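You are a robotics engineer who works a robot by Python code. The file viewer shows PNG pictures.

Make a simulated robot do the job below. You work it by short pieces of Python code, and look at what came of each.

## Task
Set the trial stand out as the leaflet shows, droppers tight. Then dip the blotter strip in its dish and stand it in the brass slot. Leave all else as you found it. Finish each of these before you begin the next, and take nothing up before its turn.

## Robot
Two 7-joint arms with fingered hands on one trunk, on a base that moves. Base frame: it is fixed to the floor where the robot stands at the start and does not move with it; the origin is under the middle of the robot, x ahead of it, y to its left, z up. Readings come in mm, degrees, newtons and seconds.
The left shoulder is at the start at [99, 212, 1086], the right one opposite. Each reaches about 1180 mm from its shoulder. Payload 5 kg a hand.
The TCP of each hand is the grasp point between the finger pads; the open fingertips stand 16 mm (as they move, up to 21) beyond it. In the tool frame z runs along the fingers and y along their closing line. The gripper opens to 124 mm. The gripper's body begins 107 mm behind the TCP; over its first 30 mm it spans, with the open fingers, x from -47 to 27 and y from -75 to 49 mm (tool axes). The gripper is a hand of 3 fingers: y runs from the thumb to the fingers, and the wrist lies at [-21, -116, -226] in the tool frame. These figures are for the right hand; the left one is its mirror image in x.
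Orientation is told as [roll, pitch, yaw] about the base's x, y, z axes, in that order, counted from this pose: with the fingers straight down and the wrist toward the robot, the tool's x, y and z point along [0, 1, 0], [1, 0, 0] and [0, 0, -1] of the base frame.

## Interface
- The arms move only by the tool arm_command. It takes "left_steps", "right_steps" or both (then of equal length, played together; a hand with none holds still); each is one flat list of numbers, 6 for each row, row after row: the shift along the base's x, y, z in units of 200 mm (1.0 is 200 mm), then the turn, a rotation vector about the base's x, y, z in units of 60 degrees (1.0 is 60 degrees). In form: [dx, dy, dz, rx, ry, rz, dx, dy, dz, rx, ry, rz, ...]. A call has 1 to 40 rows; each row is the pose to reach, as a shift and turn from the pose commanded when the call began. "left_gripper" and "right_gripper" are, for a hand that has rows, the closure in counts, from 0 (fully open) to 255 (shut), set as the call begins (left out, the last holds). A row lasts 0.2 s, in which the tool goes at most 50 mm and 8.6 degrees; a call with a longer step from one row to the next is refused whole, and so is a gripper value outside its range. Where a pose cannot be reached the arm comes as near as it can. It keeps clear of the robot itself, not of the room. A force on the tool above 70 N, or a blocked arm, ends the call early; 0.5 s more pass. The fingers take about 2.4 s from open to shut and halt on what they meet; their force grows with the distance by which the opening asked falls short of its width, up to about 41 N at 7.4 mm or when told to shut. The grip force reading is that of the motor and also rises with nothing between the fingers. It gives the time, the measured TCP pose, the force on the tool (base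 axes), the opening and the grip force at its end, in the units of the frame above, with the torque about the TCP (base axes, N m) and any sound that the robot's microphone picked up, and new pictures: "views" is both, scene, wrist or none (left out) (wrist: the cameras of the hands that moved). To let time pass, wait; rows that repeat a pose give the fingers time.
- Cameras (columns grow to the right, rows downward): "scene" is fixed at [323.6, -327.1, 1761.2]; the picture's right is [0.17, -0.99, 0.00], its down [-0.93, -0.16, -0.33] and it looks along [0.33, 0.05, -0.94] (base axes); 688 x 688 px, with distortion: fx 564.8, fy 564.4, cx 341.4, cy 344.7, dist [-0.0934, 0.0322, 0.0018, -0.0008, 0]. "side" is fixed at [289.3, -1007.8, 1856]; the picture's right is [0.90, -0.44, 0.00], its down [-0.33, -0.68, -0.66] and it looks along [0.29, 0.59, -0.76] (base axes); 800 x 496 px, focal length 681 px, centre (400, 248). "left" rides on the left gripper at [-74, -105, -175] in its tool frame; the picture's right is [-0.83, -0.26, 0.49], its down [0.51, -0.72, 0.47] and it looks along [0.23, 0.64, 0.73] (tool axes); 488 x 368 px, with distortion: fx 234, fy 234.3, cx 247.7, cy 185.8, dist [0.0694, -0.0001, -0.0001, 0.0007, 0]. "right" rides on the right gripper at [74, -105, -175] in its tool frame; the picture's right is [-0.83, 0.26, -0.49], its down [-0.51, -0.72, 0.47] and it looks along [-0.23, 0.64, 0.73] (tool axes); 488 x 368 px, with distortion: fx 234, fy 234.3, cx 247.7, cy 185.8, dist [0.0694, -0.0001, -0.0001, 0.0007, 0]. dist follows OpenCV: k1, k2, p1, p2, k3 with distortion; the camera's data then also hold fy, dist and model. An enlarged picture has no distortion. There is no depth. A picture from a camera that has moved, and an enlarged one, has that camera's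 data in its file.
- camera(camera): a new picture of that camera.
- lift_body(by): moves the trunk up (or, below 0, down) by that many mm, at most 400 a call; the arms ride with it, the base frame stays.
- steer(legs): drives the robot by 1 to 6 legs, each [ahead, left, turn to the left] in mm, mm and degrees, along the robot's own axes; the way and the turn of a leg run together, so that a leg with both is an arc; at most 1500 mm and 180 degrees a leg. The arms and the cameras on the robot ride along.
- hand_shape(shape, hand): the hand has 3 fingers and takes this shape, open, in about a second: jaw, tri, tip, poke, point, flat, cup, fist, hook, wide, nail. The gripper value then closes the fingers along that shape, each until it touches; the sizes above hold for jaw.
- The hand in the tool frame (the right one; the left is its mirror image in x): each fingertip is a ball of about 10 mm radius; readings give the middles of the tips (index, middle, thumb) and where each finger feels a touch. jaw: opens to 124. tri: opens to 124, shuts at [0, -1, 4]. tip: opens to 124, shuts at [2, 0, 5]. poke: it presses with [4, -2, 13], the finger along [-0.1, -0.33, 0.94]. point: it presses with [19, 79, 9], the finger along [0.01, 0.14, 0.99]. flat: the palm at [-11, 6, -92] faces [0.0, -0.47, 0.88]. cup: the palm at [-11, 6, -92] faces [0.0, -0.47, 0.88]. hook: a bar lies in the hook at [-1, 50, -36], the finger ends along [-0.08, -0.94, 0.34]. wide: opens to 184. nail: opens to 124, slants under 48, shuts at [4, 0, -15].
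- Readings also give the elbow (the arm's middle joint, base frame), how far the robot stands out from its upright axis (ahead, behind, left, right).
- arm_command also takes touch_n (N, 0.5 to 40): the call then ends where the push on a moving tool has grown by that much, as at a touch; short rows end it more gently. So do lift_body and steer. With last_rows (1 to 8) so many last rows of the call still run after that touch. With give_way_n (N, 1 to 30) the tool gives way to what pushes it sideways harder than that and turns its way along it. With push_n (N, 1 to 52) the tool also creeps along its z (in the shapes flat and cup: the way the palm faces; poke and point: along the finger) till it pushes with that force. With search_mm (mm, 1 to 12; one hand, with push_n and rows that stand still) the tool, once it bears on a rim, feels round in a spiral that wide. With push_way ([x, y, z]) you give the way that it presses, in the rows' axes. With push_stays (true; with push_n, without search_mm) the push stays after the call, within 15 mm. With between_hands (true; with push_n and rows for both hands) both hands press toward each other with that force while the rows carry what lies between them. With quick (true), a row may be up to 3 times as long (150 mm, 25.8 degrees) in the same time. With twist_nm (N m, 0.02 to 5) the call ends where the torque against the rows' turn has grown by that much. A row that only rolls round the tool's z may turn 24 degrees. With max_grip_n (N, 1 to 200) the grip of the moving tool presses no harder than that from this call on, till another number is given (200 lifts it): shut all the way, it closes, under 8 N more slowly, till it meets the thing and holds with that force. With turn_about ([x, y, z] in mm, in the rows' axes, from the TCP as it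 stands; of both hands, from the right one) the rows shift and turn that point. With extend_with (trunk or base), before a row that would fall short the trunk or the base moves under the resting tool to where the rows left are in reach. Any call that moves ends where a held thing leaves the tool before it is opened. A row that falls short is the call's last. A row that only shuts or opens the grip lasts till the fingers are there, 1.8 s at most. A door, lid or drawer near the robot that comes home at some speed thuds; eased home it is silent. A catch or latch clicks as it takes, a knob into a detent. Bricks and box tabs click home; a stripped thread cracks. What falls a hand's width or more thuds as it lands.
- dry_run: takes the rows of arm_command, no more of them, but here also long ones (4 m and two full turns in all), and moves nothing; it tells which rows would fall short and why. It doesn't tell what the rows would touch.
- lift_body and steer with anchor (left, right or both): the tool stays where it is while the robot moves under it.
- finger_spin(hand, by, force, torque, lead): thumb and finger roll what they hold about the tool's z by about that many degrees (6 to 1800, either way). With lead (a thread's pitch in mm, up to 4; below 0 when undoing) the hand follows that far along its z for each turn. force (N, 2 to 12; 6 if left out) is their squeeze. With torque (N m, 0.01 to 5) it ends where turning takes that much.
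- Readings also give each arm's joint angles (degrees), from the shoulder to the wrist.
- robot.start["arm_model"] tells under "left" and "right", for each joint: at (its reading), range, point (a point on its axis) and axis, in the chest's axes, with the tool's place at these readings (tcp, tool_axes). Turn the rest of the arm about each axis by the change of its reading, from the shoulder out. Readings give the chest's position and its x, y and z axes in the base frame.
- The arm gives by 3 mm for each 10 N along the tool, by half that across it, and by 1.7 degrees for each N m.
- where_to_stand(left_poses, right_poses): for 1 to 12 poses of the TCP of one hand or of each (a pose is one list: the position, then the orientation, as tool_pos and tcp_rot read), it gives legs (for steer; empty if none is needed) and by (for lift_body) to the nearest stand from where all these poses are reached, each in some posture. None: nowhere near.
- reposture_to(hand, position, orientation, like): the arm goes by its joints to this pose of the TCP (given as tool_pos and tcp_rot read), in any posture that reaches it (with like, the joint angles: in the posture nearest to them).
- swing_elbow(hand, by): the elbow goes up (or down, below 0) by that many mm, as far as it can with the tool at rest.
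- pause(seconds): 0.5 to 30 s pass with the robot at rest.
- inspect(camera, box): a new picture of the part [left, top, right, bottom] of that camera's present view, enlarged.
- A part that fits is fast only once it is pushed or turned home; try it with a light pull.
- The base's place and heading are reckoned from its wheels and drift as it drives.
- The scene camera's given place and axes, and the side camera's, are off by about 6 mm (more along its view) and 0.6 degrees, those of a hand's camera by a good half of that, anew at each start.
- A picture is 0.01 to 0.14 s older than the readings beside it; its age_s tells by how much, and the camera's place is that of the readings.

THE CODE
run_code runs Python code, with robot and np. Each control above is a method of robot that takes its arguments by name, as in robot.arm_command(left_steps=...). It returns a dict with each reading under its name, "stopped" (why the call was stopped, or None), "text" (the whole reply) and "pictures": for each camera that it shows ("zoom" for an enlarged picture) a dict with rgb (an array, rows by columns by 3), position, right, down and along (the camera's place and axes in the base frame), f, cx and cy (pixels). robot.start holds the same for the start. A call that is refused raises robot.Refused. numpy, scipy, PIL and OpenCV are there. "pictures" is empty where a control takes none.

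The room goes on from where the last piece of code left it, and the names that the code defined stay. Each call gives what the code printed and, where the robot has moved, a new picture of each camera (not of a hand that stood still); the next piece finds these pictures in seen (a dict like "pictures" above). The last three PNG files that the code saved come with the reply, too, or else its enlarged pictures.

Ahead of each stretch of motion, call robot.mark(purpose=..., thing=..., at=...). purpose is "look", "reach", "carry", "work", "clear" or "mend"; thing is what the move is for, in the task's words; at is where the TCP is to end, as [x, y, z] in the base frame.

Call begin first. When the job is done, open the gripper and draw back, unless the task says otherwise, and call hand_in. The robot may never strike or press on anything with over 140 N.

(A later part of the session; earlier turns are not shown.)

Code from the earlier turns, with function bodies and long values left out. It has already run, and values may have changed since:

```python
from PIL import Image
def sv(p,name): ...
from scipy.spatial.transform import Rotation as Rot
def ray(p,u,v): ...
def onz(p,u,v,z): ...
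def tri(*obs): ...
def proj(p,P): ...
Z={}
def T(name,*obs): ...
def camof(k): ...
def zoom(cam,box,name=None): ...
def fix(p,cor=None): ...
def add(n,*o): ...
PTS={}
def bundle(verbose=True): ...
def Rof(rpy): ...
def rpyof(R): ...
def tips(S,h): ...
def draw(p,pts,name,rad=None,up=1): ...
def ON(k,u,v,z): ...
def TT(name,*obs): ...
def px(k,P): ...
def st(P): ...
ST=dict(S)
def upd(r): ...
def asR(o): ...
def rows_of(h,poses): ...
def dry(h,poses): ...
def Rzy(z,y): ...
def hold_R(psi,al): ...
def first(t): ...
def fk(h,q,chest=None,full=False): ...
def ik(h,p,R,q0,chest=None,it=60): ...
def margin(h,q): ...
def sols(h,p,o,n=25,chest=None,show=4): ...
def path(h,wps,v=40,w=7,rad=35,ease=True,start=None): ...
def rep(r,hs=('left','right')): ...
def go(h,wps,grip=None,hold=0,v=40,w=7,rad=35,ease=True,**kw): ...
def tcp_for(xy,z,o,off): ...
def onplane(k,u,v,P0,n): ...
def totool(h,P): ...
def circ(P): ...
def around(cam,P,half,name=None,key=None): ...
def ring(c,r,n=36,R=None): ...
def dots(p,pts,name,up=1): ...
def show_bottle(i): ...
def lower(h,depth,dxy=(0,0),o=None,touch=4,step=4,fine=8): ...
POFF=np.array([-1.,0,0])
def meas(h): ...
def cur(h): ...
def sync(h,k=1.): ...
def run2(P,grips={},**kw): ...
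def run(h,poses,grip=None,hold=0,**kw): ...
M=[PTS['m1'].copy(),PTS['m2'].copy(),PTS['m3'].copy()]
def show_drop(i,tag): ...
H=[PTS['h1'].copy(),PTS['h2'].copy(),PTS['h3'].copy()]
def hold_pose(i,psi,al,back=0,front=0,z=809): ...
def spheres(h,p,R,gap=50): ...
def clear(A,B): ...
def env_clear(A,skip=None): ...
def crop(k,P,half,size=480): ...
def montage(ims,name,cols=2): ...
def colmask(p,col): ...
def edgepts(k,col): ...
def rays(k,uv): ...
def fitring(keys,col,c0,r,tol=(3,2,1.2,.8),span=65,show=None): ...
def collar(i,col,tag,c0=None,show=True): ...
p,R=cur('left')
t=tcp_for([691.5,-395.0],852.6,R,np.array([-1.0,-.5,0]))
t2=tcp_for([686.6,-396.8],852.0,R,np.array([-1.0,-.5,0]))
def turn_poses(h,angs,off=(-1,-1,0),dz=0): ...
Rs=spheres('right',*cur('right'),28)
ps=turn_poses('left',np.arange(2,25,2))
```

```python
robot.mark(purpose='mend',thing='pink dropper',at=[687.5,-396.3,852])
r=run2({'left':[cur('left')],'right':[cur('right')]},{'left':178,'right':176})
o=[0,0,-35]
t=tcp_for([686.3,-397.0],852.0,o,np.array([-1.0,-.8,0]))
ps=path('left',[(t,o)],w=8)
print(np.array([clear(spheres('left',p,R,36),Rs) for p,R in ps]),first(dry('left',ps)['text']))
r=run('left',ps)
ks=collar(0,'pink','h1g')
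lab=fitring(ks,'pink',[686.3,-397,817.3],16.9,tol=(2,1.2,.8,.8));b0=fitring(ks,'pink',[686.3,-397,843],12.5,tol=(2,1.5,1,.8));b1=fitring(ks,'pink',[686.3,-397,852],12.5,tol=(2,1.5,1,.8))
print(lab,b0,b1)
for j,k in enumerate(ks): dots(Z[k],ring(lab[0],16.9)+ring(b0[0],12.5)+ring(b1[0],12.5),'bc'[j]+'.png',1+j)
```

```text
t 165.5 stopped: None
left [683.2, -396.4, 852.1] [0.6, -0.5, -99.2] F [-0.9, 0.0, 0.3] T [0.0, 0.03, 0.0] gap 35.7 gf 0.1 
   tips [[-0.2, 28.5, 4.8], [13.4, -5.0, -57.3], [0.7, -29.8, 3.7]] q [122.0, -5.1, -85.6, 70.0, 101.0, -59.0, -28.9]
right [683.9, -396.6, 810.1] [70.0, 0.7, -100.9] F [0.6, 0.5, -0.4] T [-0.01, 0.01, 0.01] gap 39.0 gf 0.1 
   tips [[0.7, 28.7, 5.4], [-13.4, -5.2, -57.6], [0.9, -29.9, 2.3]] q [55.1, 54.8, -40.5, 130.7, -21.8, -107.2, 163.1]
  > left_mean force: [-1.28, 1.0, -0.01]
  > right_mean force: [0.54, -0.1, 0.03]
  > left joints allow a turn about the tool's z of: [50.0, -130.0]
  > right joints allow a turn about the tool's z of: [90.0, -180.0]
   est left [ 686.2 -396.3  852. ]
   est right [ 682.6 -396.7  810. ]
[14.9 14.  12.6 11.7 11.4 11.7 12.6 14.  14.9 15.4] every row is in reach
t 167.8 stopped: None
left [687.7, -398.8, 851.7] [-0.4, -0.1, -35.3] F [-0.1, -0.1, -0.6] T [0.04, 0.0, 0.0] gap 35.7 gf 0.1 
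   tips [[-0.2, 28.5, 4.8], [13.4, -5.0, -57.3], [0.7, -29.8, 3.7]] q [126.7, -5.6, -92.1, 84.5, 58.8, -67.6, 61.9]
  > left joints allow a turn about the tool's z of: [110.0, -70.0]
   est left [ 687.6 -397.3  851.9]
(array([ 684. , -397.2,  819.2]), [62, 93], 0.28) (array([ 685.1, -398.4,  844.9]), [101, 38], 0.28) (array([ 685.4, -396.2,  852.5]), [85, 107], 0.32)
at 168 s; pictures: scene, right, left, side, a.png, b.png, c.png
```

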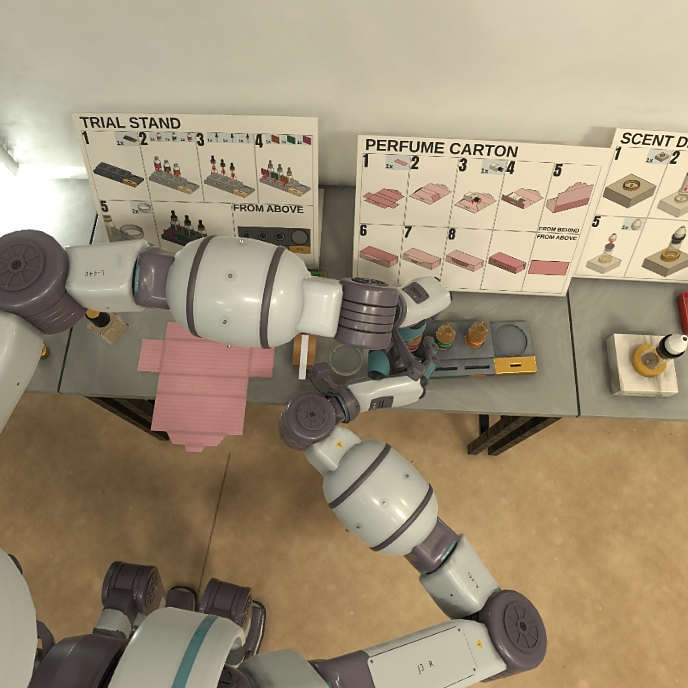

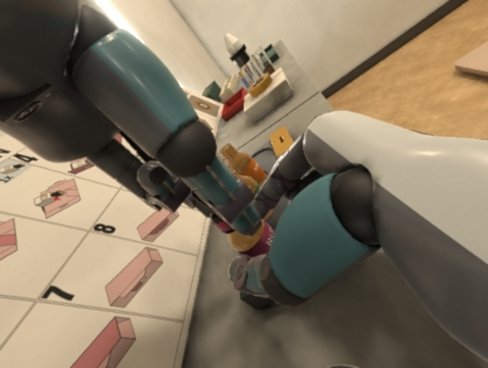

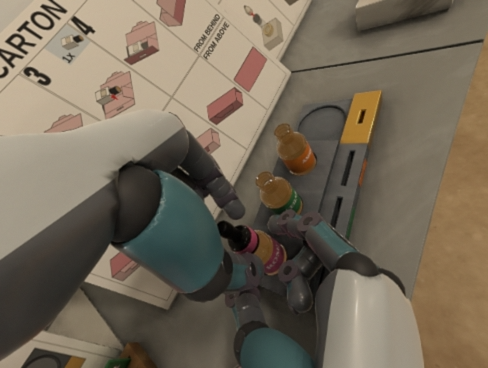

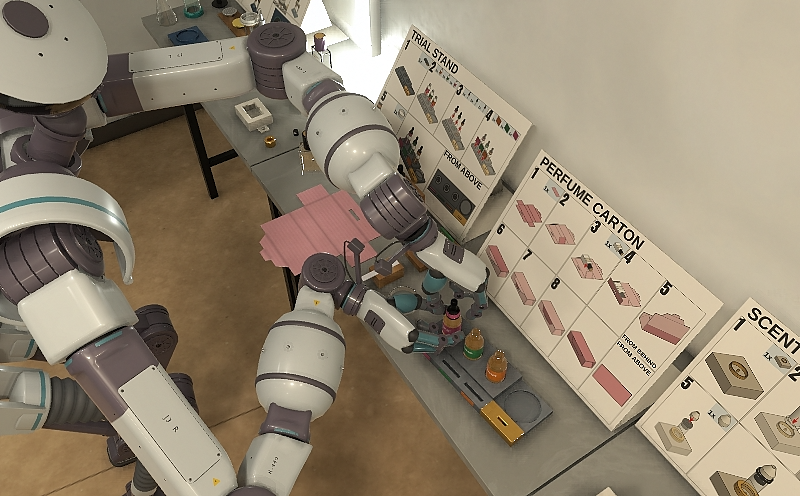

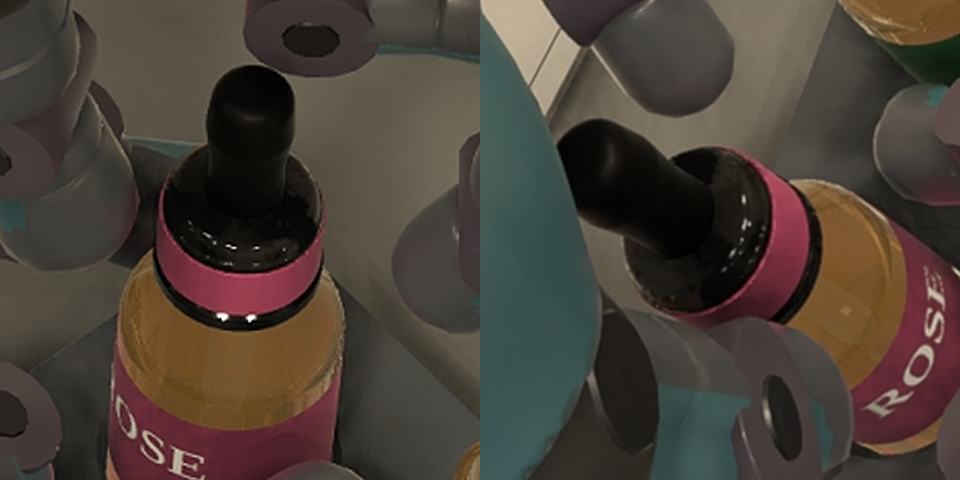

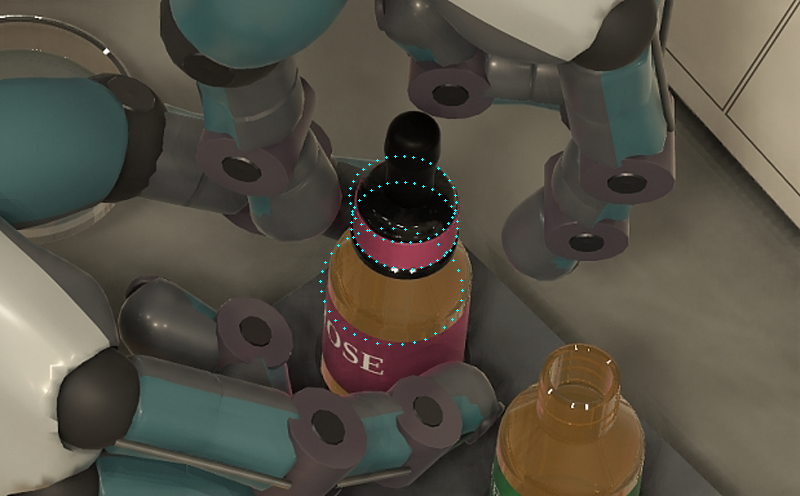

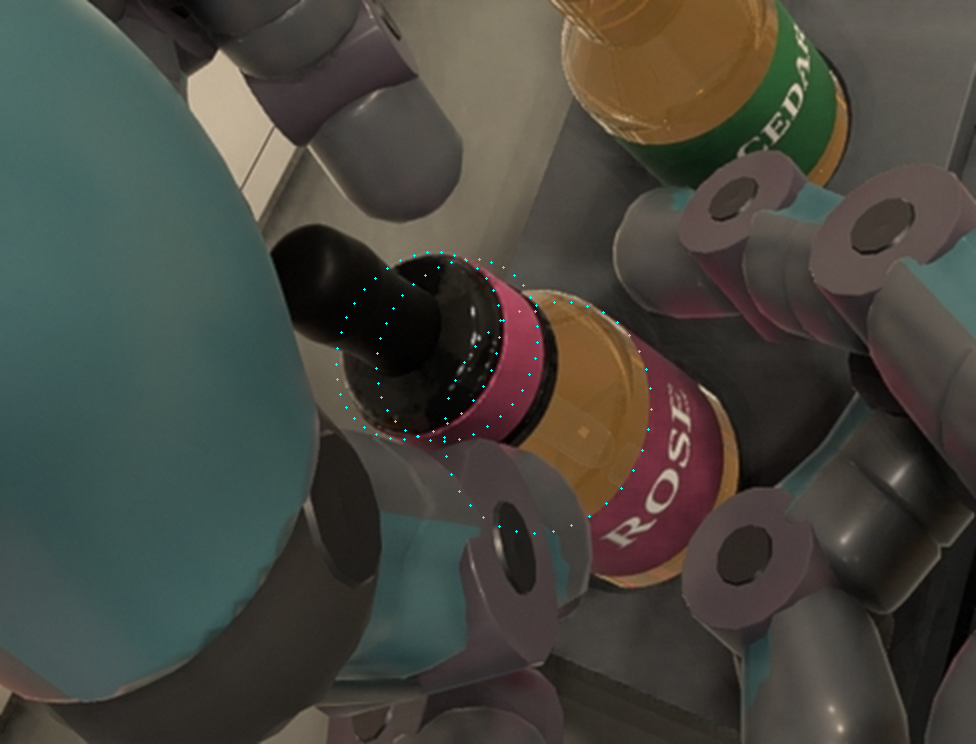

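```python
robot.mark(purpose='work',thing='pink dropper',at=cur('left')[0].tolist())
pl,Rl=cur('left');pr,Rr=cur('right')
r=run2({'left':[(pl+[-.2,.6,0],Rl)]*3,'right':[(pr+[-1,0,0],Rr)]*3},{'left':255,'right':255},max_grip_n=36)
ks=collar(0,'pink','h1h')
```

```text
t 169.2 stopped: None
left [687.5, -399.0, 851.3] [-0.1, -0.1, -35.5] F [-1.7, -0.4, -0.1] T [0.03, -0.03, 0.02] gap 17.2 gf 36.6 
   tips [[-2.9, 16.1, 5.3], [12.8, -4.7, -62.7], [0.1, -20.9, 2.2]] q [126.6, -5.6, -92.3, 84.5, 58.6, -67.6, 61.9]
right [680.7, -396.2, 810.1] [70.1, 0.3, -100.5] F [2.5, 2.2, 0.3] T [0.04, 0.0, -0.04] gap 22.4 gf 35.9 
   tips [[2.0, 20.3, 4.9], [-12.2, -4.7, -64.7], [0.2, -24.2, 3.7]] q [53.4, 54.4, -39.2, 130.9, -22.8, -106.4, 162.4]
  > left_mean force: [-0.31, 0.01, 0.04]
  > left_touch: [[-1.2, 9.2, 3.3], -, [1.2, -13.0, 3.3]]
  > right_mean force: [0.86, 1.14, 0.41]
  > right_touch: [[1.7, 14.1, 5.2], -, [0.0, -17.1, 4.3]]
  > left joints allow a turn about the tool's z of: [110.0, -70.0]
  > right joints allow a turn about the tool's z of: [90.0, -180.0]
   est left [ 687.4 -397.4  851.7]
   est right [ 681.6 -396.7  810. ]
at 169 s; pictures: scene, right, left, side, a.png
```

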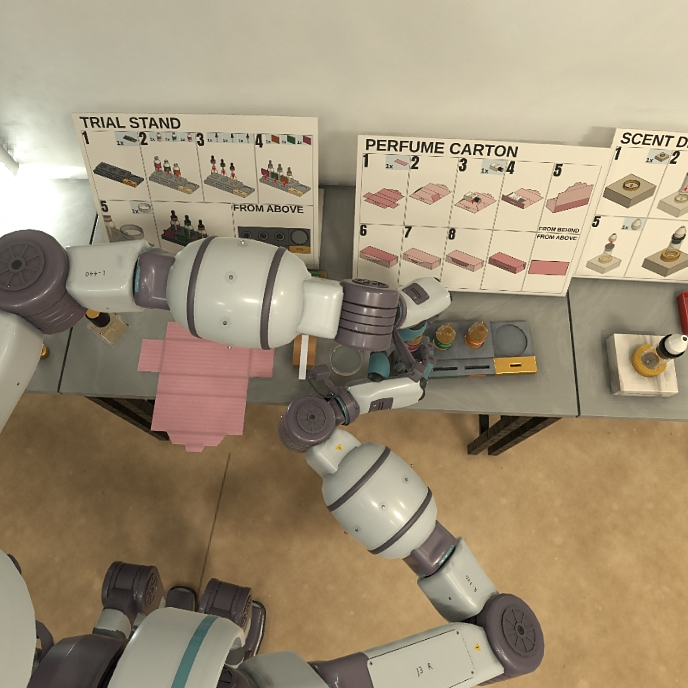

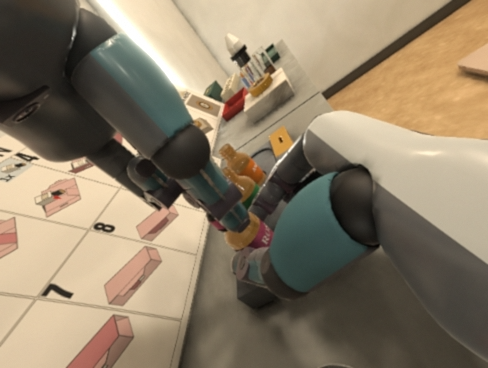

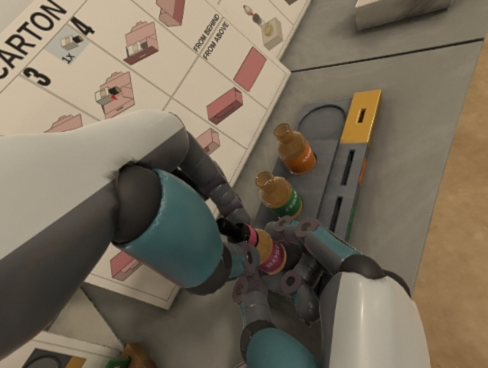

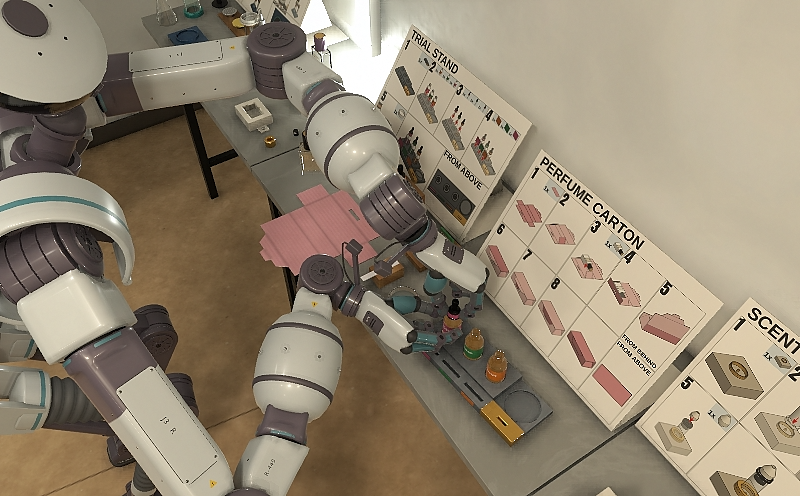

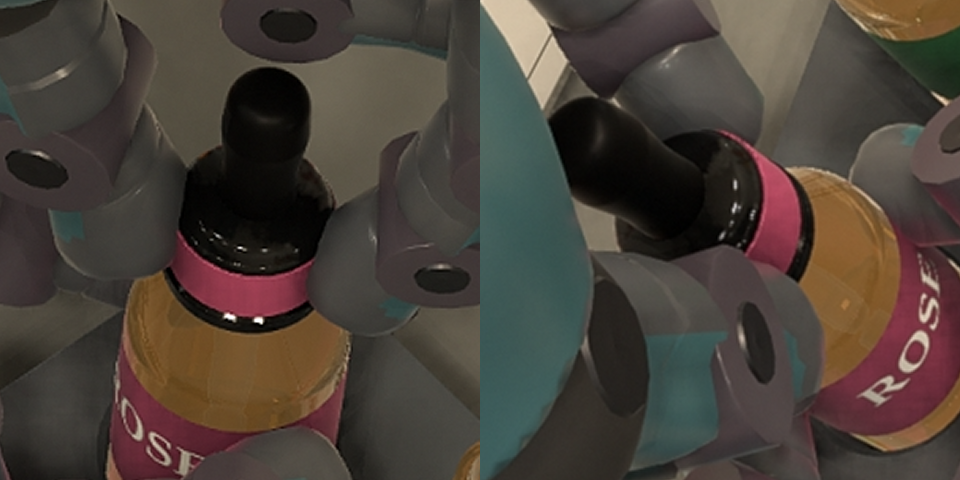

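```python
ps=turn_poses('left',np.arange(3,37,3),off=(-.7,-2,0))
r=run('left',ps,twist_nm=0.25)
print('right',ST['right_wrist_force'],ST['right_torque'],ST.get('right_touch'),ST['right_fingertips'])
ks=collar(0,'pink','h1i')
montage([crop('sd_h1h',M[0]-[0,0,15],40),crop('sd_h1i',M[0]-[0,0,15],40),crop('l_h1h',M[0]-[0,0,25],40),crop('l_h1i',M[0]-[0,0,25],40)],'a.png')
```

```text
t 173.3 stopped: stopped in row 12 (left hand): the torque grew by the amount asked; the commanded pose is now the measured one
left [688.0, -398.6, 851.5] [0.3, -0.3, -69.2] F [-0.5, -1.4, 0.2] T [-0.05, -0.03, 0.28] gap 14.9 gf 36.3 
   tips [[-2.1, 15.6, 5.1], [12.2, -3.2, -71.9], [-4.1, -19.8, 3.1]] q [123.5, -2.8, -88.5, 79.9, 77.2, -55.1, 16.5]
  > left_touch: [[-2.4, 10.0, 5.0], -, [-2.8, -12.4, 4.0]]
  > right_touch: [[2.2, 14.6, 4.9], -, [0.8, -17.7, 2.3]]
  > left joints allow a turn about the tool's z of: [80.0, -100.0]
  > stopped in row 12 (left hand): the torque grew by the amount asked; the commanded pose is now the measured one
   est left [ 688.  -398.6  851.5]
right [0.2, 1.1, -0.2] [-0.03, 0.0, -0.29] [[2.2, 14.6, 4.9], None, [0.8, -17.7, 2.3]] [[2.0, 20.3, 4.9], [-11.8, -3.1, -71.1], [1.2, -24.5, 3.8]]
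at 173 s; pictures: scene, left, side, a.png
```

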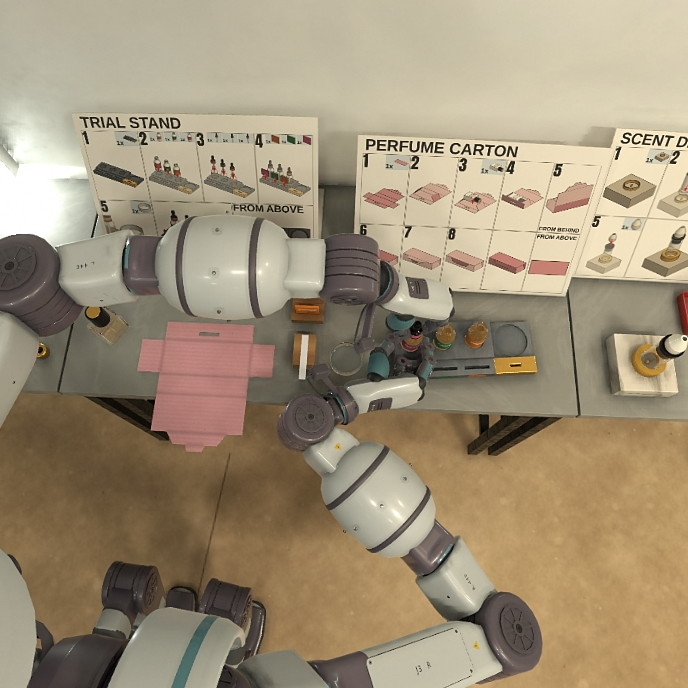

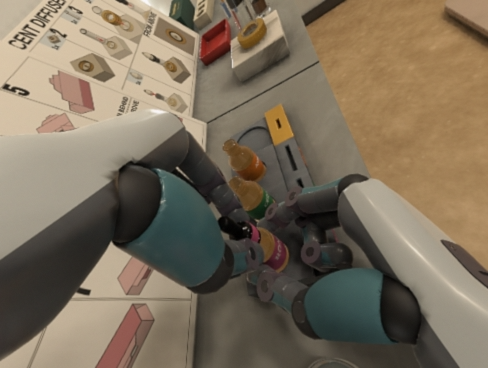

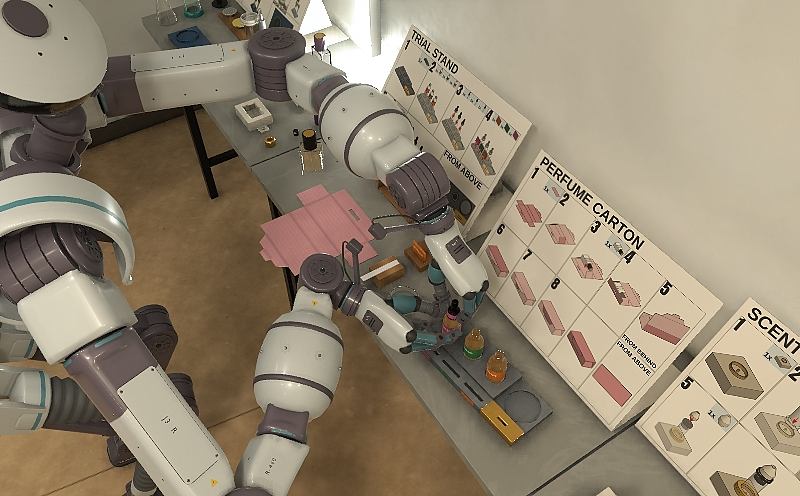

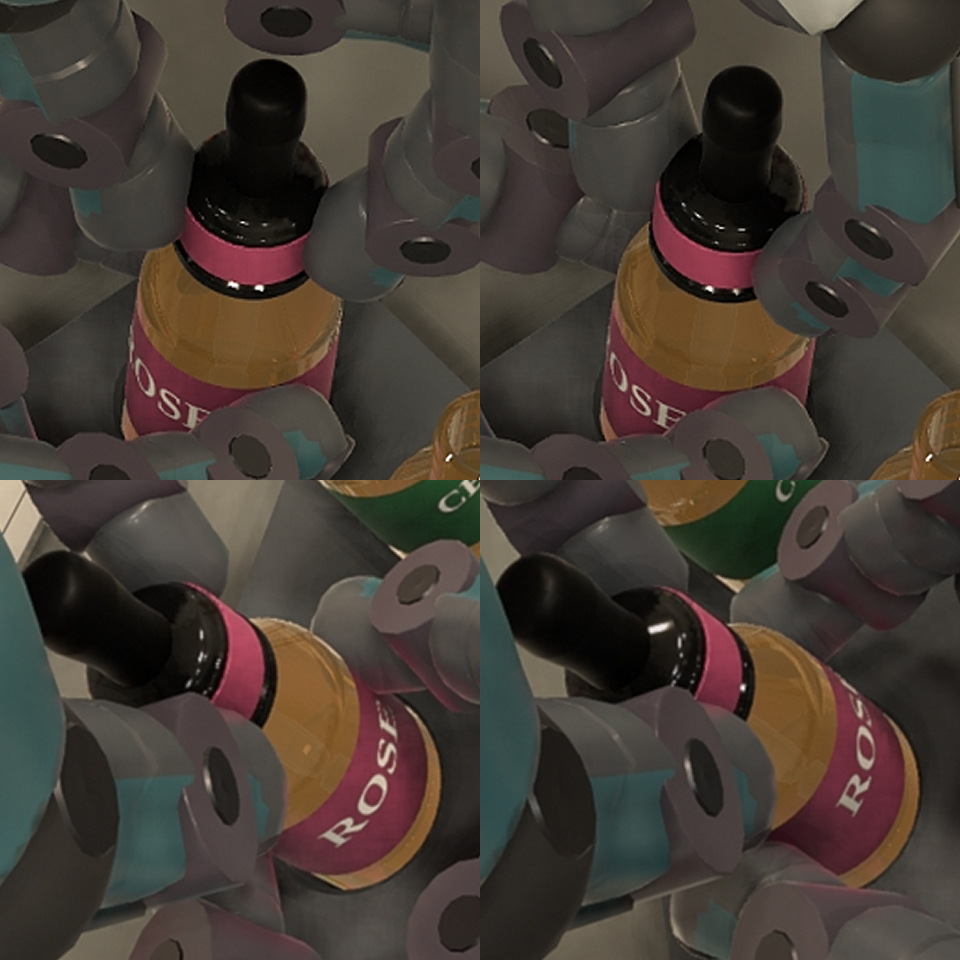

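```python
def tq(n=4):
    out=[]
    for _ in range(n):
        r=upd(robot.pause(seconds=.5));out.append((r['left_torque'][2],-r['right_torque'][2]))
    out=np.array(out);print('torque',out.T.tolist(),'mean %.3f'%out.mean(),'tips',ST['left_fingertips'],ST.get('left_touch'));return out.mean()
tq(4)
p=around('left',meas('left')[0]-[0,0,5],17);dots(p,[],'a.png',2);Z['l_c0']=p
```

```text
torque [[0.31, 0.32, 0.31, 0.35], [0.27, 0.32, 0.31, 0.35]] mean 0.318 tips [[-2.1, 15.6, 5.1], [12.2, -3.2, -71.9], [-1.4, -20.4, 2.7]] [[-2.7, 9.8, 5.6], None, [-1.1, -13.1, 3.1]]
at 175 s; pictures: scene, side, a.png
```

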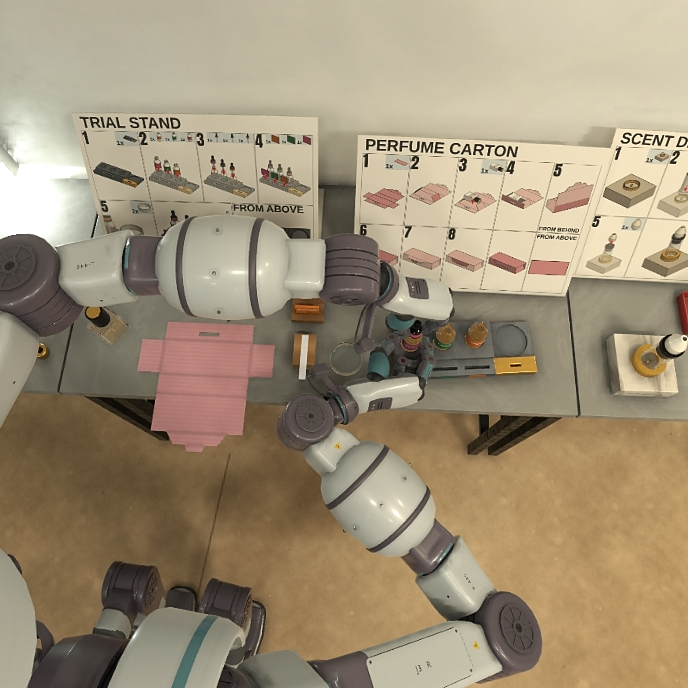

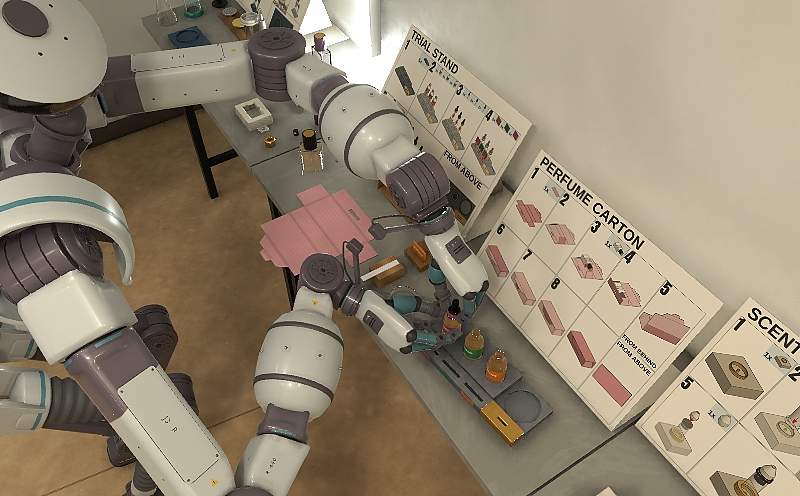

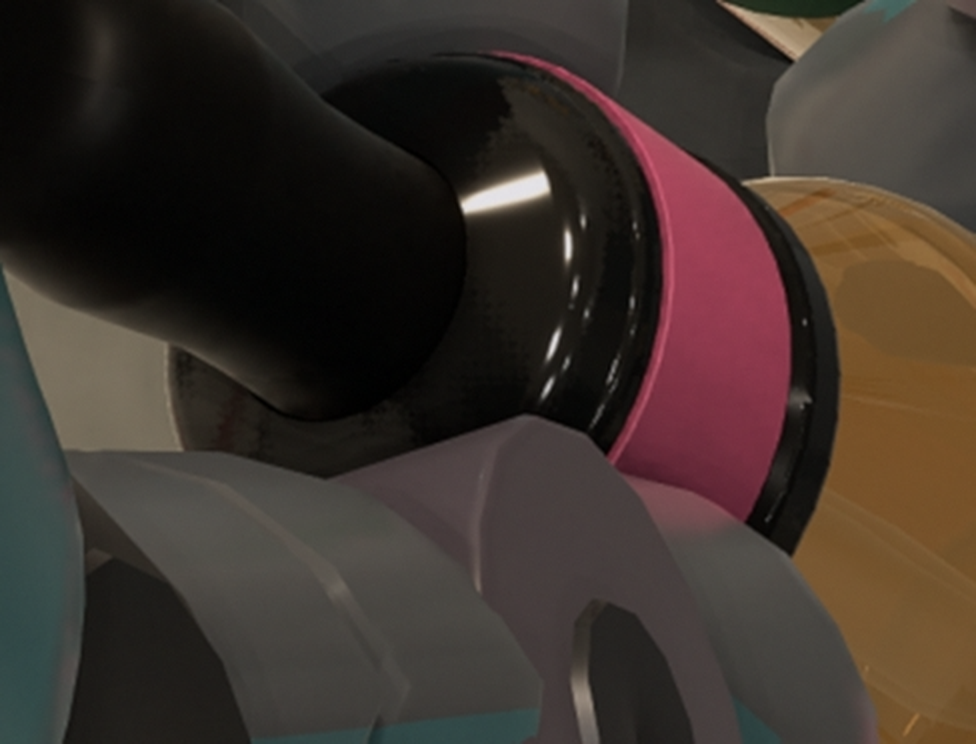

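```python
r=run('left',turn_poses('left',[2.5,5],off=(-1.5,-2,0)))
tq(4)
print(meas('left')[0],ST['left_tcp_rot'],ST['right_tcp_rot'],ST['left_wrist_force'])
p=around('left',meas('left')[0]-[0,0,5],17);Z['l_c1']=p
montage([Image.fromarray(Z['l_c0']['rgb']),Image.fromarray(p['rgb'])],'a.png')
```

```text
t 176.7 stopped: None
left [687.3, -398.5, 850.7] [0.4, -0.4, -73.5] F [-0.7, -0.8, -0.3] T [-0.08, -0.04, 0.4] gap 14.9 gf 35.7 
   tips [[-2.1, 15.6, 5.1], [12.2, -3.2, -71.9], [-1.4, -20.4, 2.7]] q [122.7, -2.9, -87.5, 78.9, 79.9, -54.9, 9.9]
  > left_touch: [[-3.2, 10.0, 5.2], -, [-1.0, -13.4, 2.6]]
  > right_touch: [[2.0, 15.4, 5.4], -, [0.8, -17.8, 3.3]]
  > left joints allow a turn about the tool's z of: [70.0, -110.0]
   est left [ 687.7 -398.7  851.3]
torque [[0.38, 0.36, 0.41, 0.42], [0.4, 0.37, 0.4, 0.4]] mean 0.393 tips [[-2.1, 15.6, 5.1], [12.2, -3.2, -71.9], [-1.4, -20.4, 2.7]] [[-2.7, 10.0, 4.7], None, [-1.3, -13.4, 2.9]]
[ 687.3 -398.5  850.7] [0.4, -0.4, -73.5] [70.1, 0.2, -101.5] [-0.4, -0.9, 0.1]
at 179 s; pictures: scene, left, side, a.png
```

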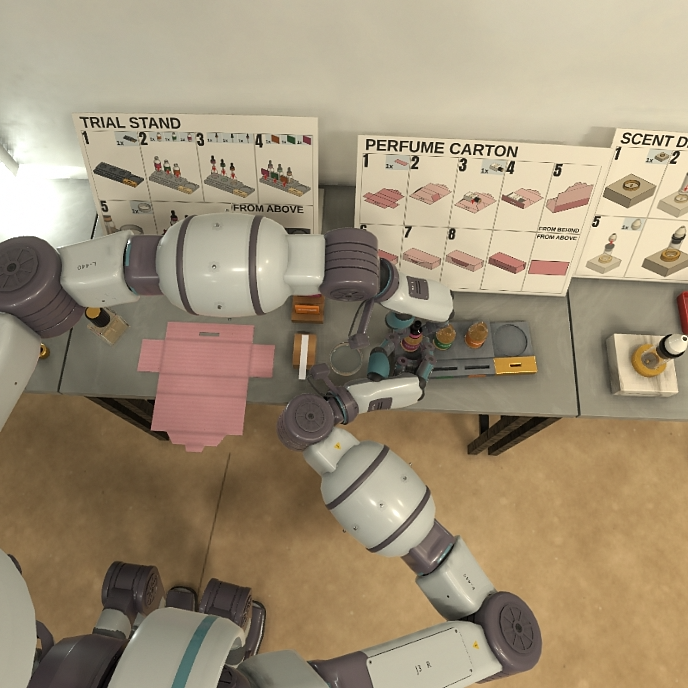

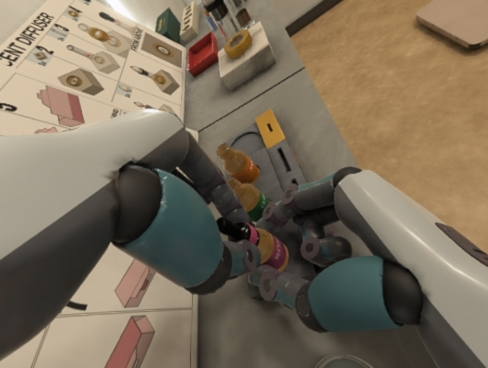

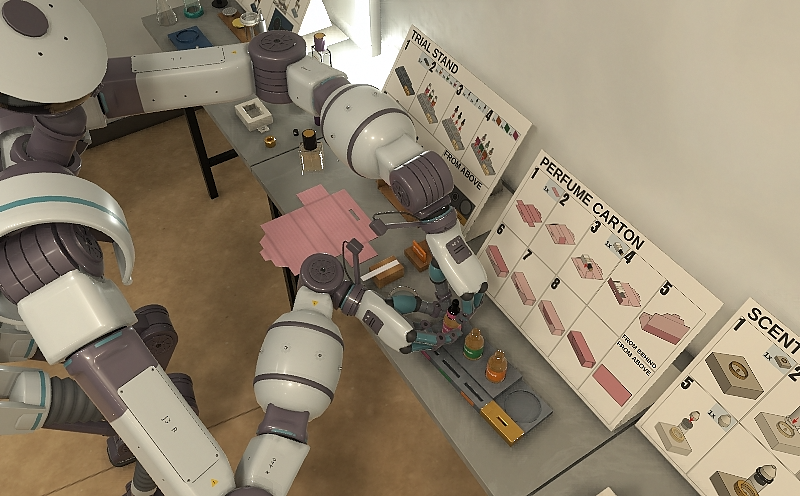

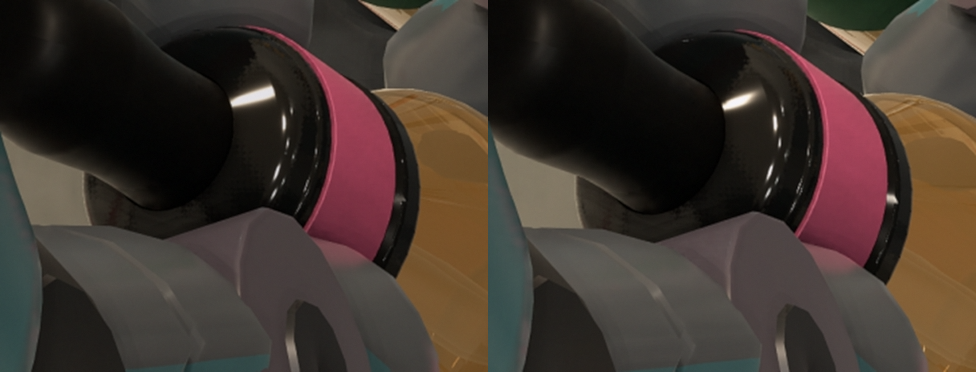

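```python
robot.mark(purpose='clear',thing='pink dropper',at=(cur('left')[0]+[0,0,80]).tolist())
r=run2({'left':[cur('left')],'right':[cur('right')]},{'left':165,'right':170})
pl,Rl=cur('left');pr,Rr=cur('right');o=[0,0,-15]
tgt=tcp_for(PTS['dgreen'],848.5,o,POFF)
pL=path('left',[(pl+[0,0,85],Rl),([715,-150,950],[0,0,-35]),(tgt+[0,0,95],o),(tgt+[0,0,35],o),(tgt,o)],rad=[30,80,40,10,0],v=36)
pre2=hold_pose(1,10,20,38,8)
pR=path('right',[(pr-Rr[:,2]*46,Rr),pre2],rad=14,v=14,w=4)
n=max(len(pL),len(pR));pad=lambda ps:ps+[ps[-1]]*(n-len(ps))
print(len(pL),len(pR),np.array([clear(spheres('left',*a,44),spheres('right',*b,41)) for a,b in zip(pad(pL),pad(pR))]))
print(np.array([env_clear(spheres('right',*b,41))[0] for b in pR]))
d=robot.dry_run(left_steps=rows_of('left',pad(pL)),right_steps=rows_of('right',pad(pR)));print(d['text'])
```

```text
t 180.8 stopped: None
left [686.9, -399.5, 852.2] [0.4, -0.4, -74.1] F [0.0, 0.1, -0.5] T [-0.01, 0.0, -0.03] gap 45.7 gf 0.0 
   tips [[0.1, 32.0, 4.4], [13.2, -3.3, -57.2], [0.2, -33.0, 2.8]] q [122.7, -2.9, -87.4, 78.7, 80.5, -55.1, 8.9]
right [680.6, -396.7, 809.0] [70.1, 0.2, -100.9] F [-0.6, 0.3, -0.4] T [-0.02, 0.01, 0.01] gap 40.6 gf 0.0 
   tips [[1.1, 31.2, 4.7], [-13.2, -5.4, -57.3], [0.2, -31.7, 3.9]] q [53.4, 54.2, -39.3, 130.9, -23.0, -106.8, 162.3]
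  > left_mean force: [-0.24, -0.05, -0.6]
  > right_mean force: [0.48, 0.15, 0.23]
  > left joints allow a turn about the tool's z of: [70.0, -110.0]
  > right joints allow a turn about the tool's z of: [90.0, -180.0]
   est left [ 687.5 -398.9  851.5]
   est right [ 681.3 -396.7  809.7]
19 11 [ 25.2  49.9  79.9  91.5 106.8 124.8 152.6 187.6 218.7 247.8 273.3 294.5 316.7 339.8 361.5 363.4 354.  349.1 347. ]
[ 2.7  6.  13.1 20.8 17.3 12.2 10.6 12.9 18.3 23.2 25.9]
every row is in reach
left fingertips at the last pose, as now bent (base frame): [[784.0, 13.0, 843.0], [753.0, 36.0, 905.0], [721.0, 31.0, 845.0]]
right fingertips at the last pose, as now bent (base frame): [[661.0, -495.0, 823.0], [593.0, -470.0, 831.0], [650.0, -433.0, 822.0]]
at 181 s; pictures: scene, right, left, side
```

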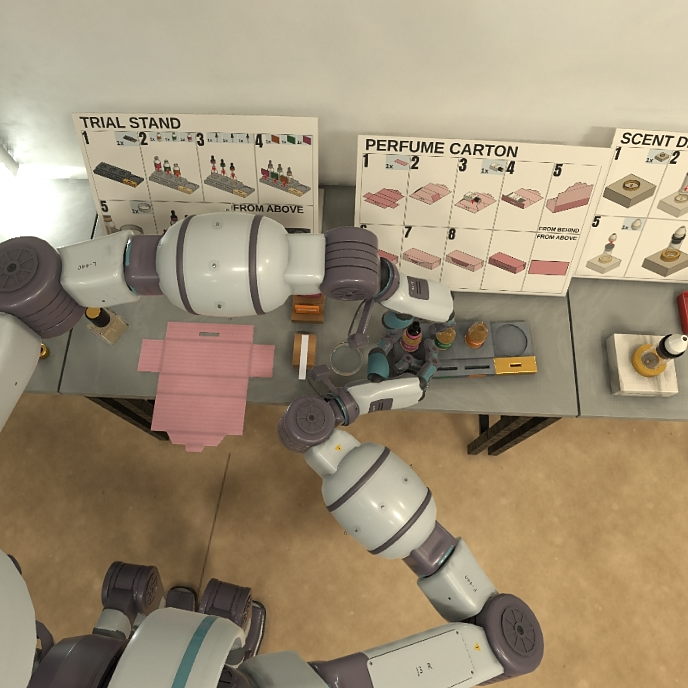

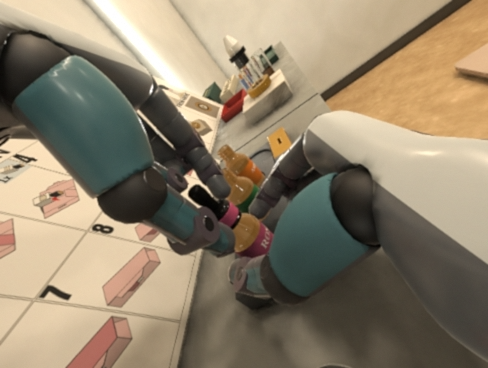

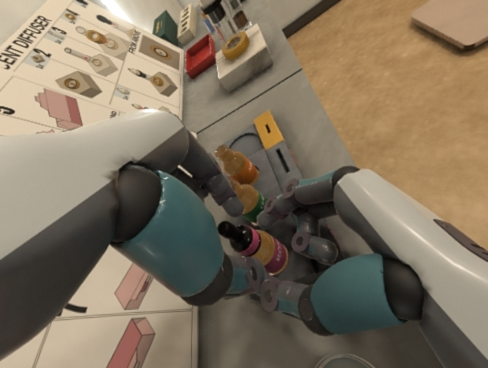

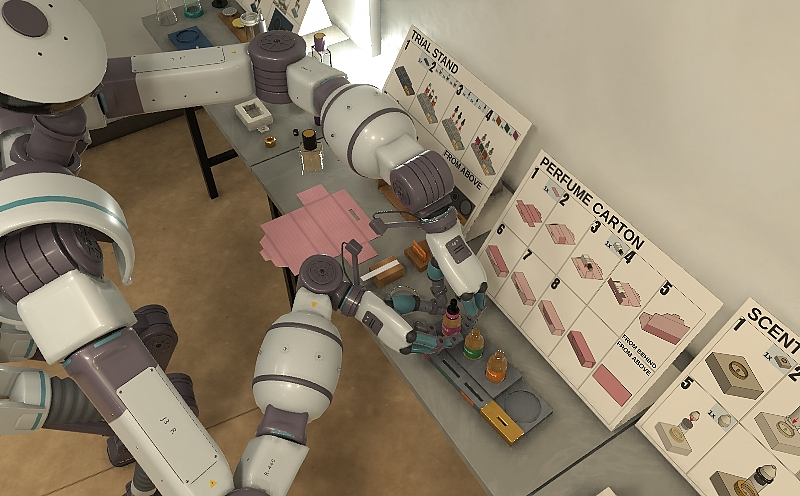

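```python
robot.mark(purpose='reach',thing='green dropper',at=tgt.tolist())
r=run2({'left':pL,'right':pR},{'left':155})
p,R=meas('left');d=PTS['dgreen']
print('dropper in tool',(np.array([d[0],d[1],840])-p)@R)
tl=tips(ST,'left');tr=tips(ST,'right')
draw(around('side',p,50,None,'sd_g'),tl,'a.png',9);draw(around('left',p,45,None,'l_g'),tl,'b.png',9,up=2)
draw(around('scene',M[1]+[-25,0,-30],90,None,'sc_h2'),tr,'c.png',9)
print(fitring(['sd_g','l_g'],'green',[d[0],d[1],832.5],12.5,tol=(2,1.5,1,.8)))
```

```text
t 185.1 stopped: None
left [750.9, 21.9, 848.7] [-0.3, 0.0, -15.7] F [-0.5, 0.1, 0.6] T [0.01, 0.05, 0.0] gap 49.7 gf 0.1 
   tips [[-0.1, 33.8, 4.4], [13.2, -3.3, -57.2], [0.0, -35.2, 2.8]] q [129.3, 39.6, -95.5, 113.8, 57.5, -68.0, 66.5]
right [651.6, -463.8, 824.0] [69.9, 0.2, -80.4] F [1.0, -0.3, -0.6] T [0.01, 0.0, -0.02] gap 40.6 gf 0.0 
   tips [[1.1, 31.2, 4.7], [-13.2, -5.4, -57.3], [0.2, -31.7, 3.9]] q [14.8, 57.5, 4.6, 135.4, -13.7, -68.0, 151.5]
  > left joints allow a turn about the tool's z of: [220.0, -120.0]
  > right joints allow a turn about the tool's z of: [90.0, -160.0]
   est left [752.1  21.2 848.6]
   est right [ 651.6 -464.5  823.7]
dropper in tool [-1.5  2.   8.7]
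(array([751.9,  18.6, 833.6]), [117, 89], 0.23)
at 185 s; pictures: scene, right, left, side, a.png, b.png, c.png
```

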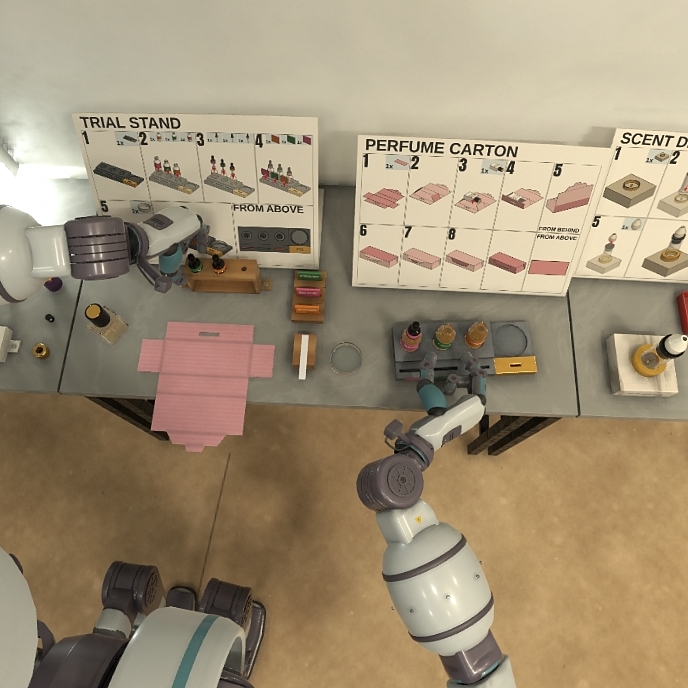

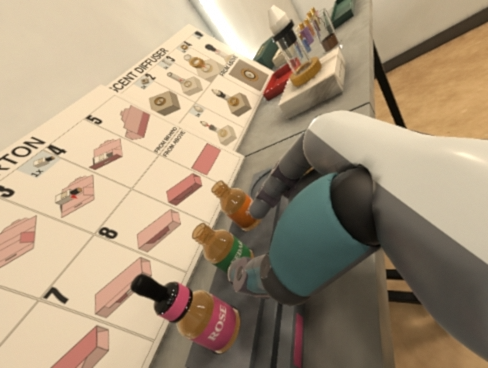

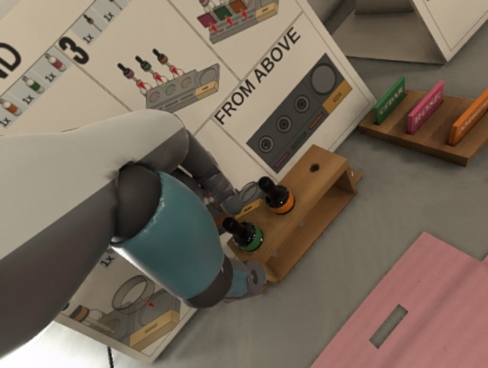

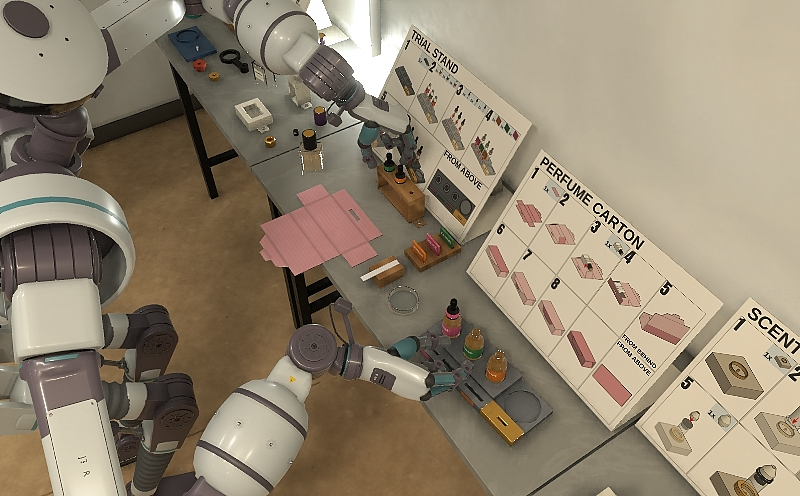

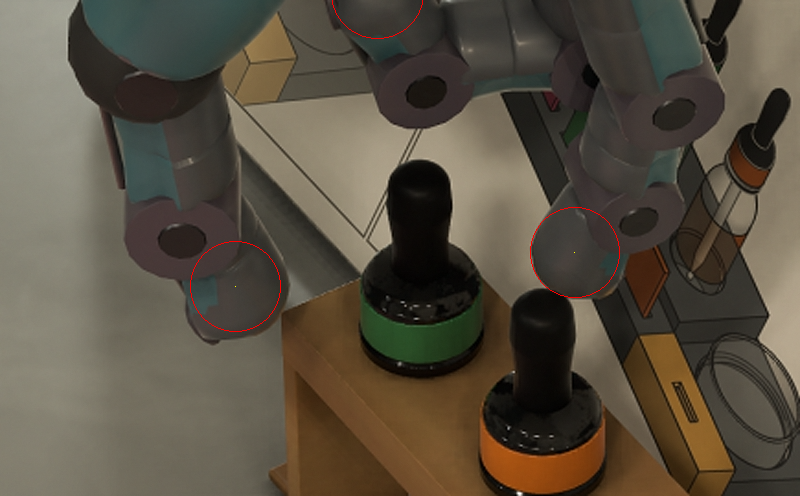

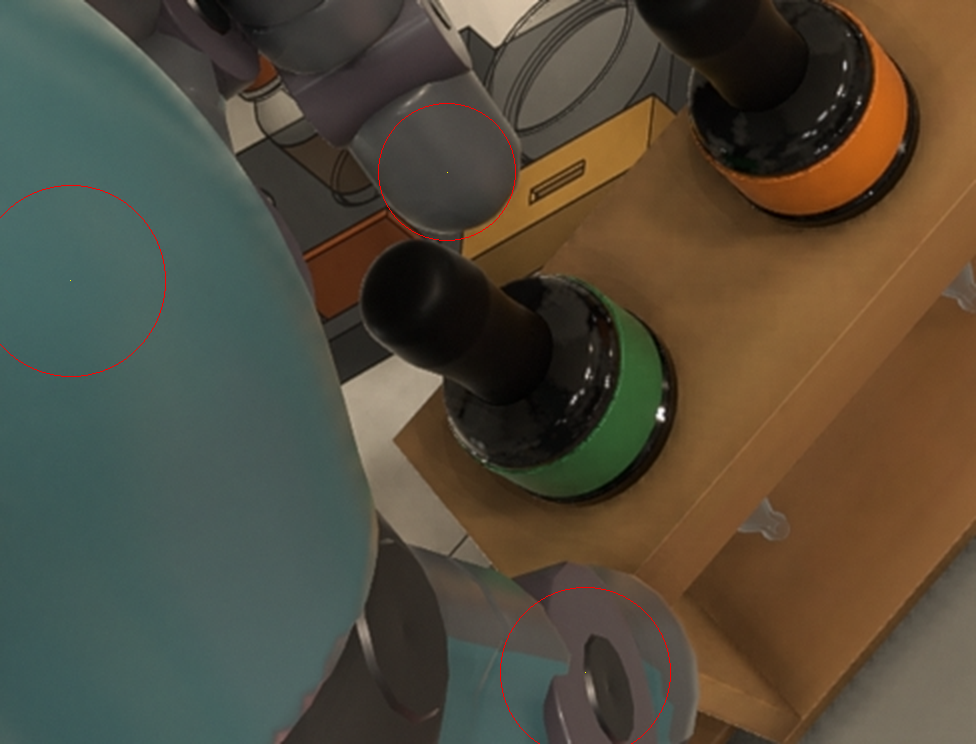

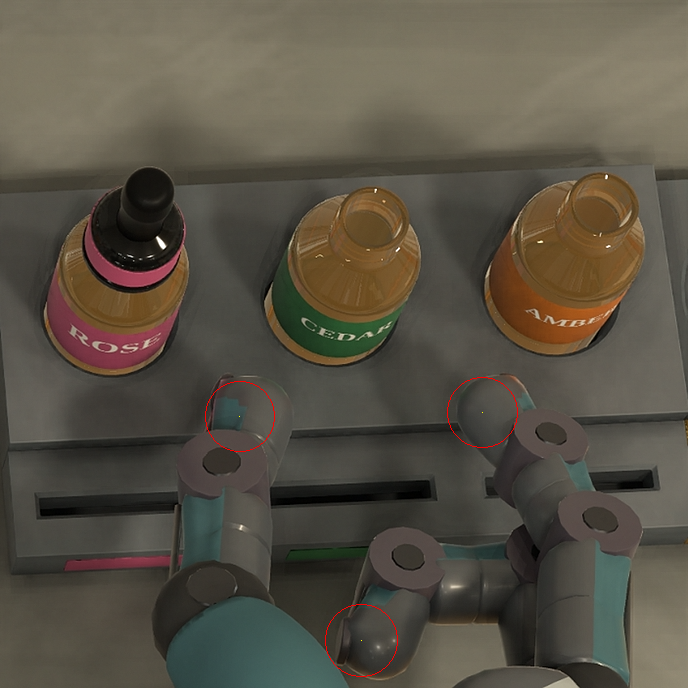

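```python
p,R=cur('left')
t=p+R@np.array([-.7,2.0,3.4])
r=run('left',[(t,R),(t,R)],grip=255,max_grip_n=9,hold=4)
if ST['left_finger_gap']>28: r=run('left',[cur('left')])
p,R=meas('left');tl=tips(ST,'left')
draw(around('side',p,50),tl,'a.png',9);draw(around('left',p,45),tl,'b.png',9,up=2)
```

```text
t 186.9 stopped: None
left [753.9, 21.2, 845.7] [-0.3, 0.0, -15.7] F [-0.4, -0.4, -0.2] T [0.03, -0.03, 0.01] gap 21.6 gf 8.7 
   tips [[-2.5, 19.2, 4.6], [13.2, -3.3, -57.2], [0.4, -21.3, 3.4]] q [128.9, 39.4, -95.6, 113.4, 57.1, -67.7, 66.4]
  > left_mean force: [-0.01, -0.19, 0.05]
  > left_touch: [[-0.6, 11.0, 4.0], -, [-1.3, -12.9, 3.3]]
  > right_mean force: [0.25, -0.02, 0.01]
  > left joints allow a turn about the tool's z of: [220.0, -120.0]
   est left [753.9  20.3 845.3]
at 187 s; pictures: scene, left, side, a.png, b.png
```

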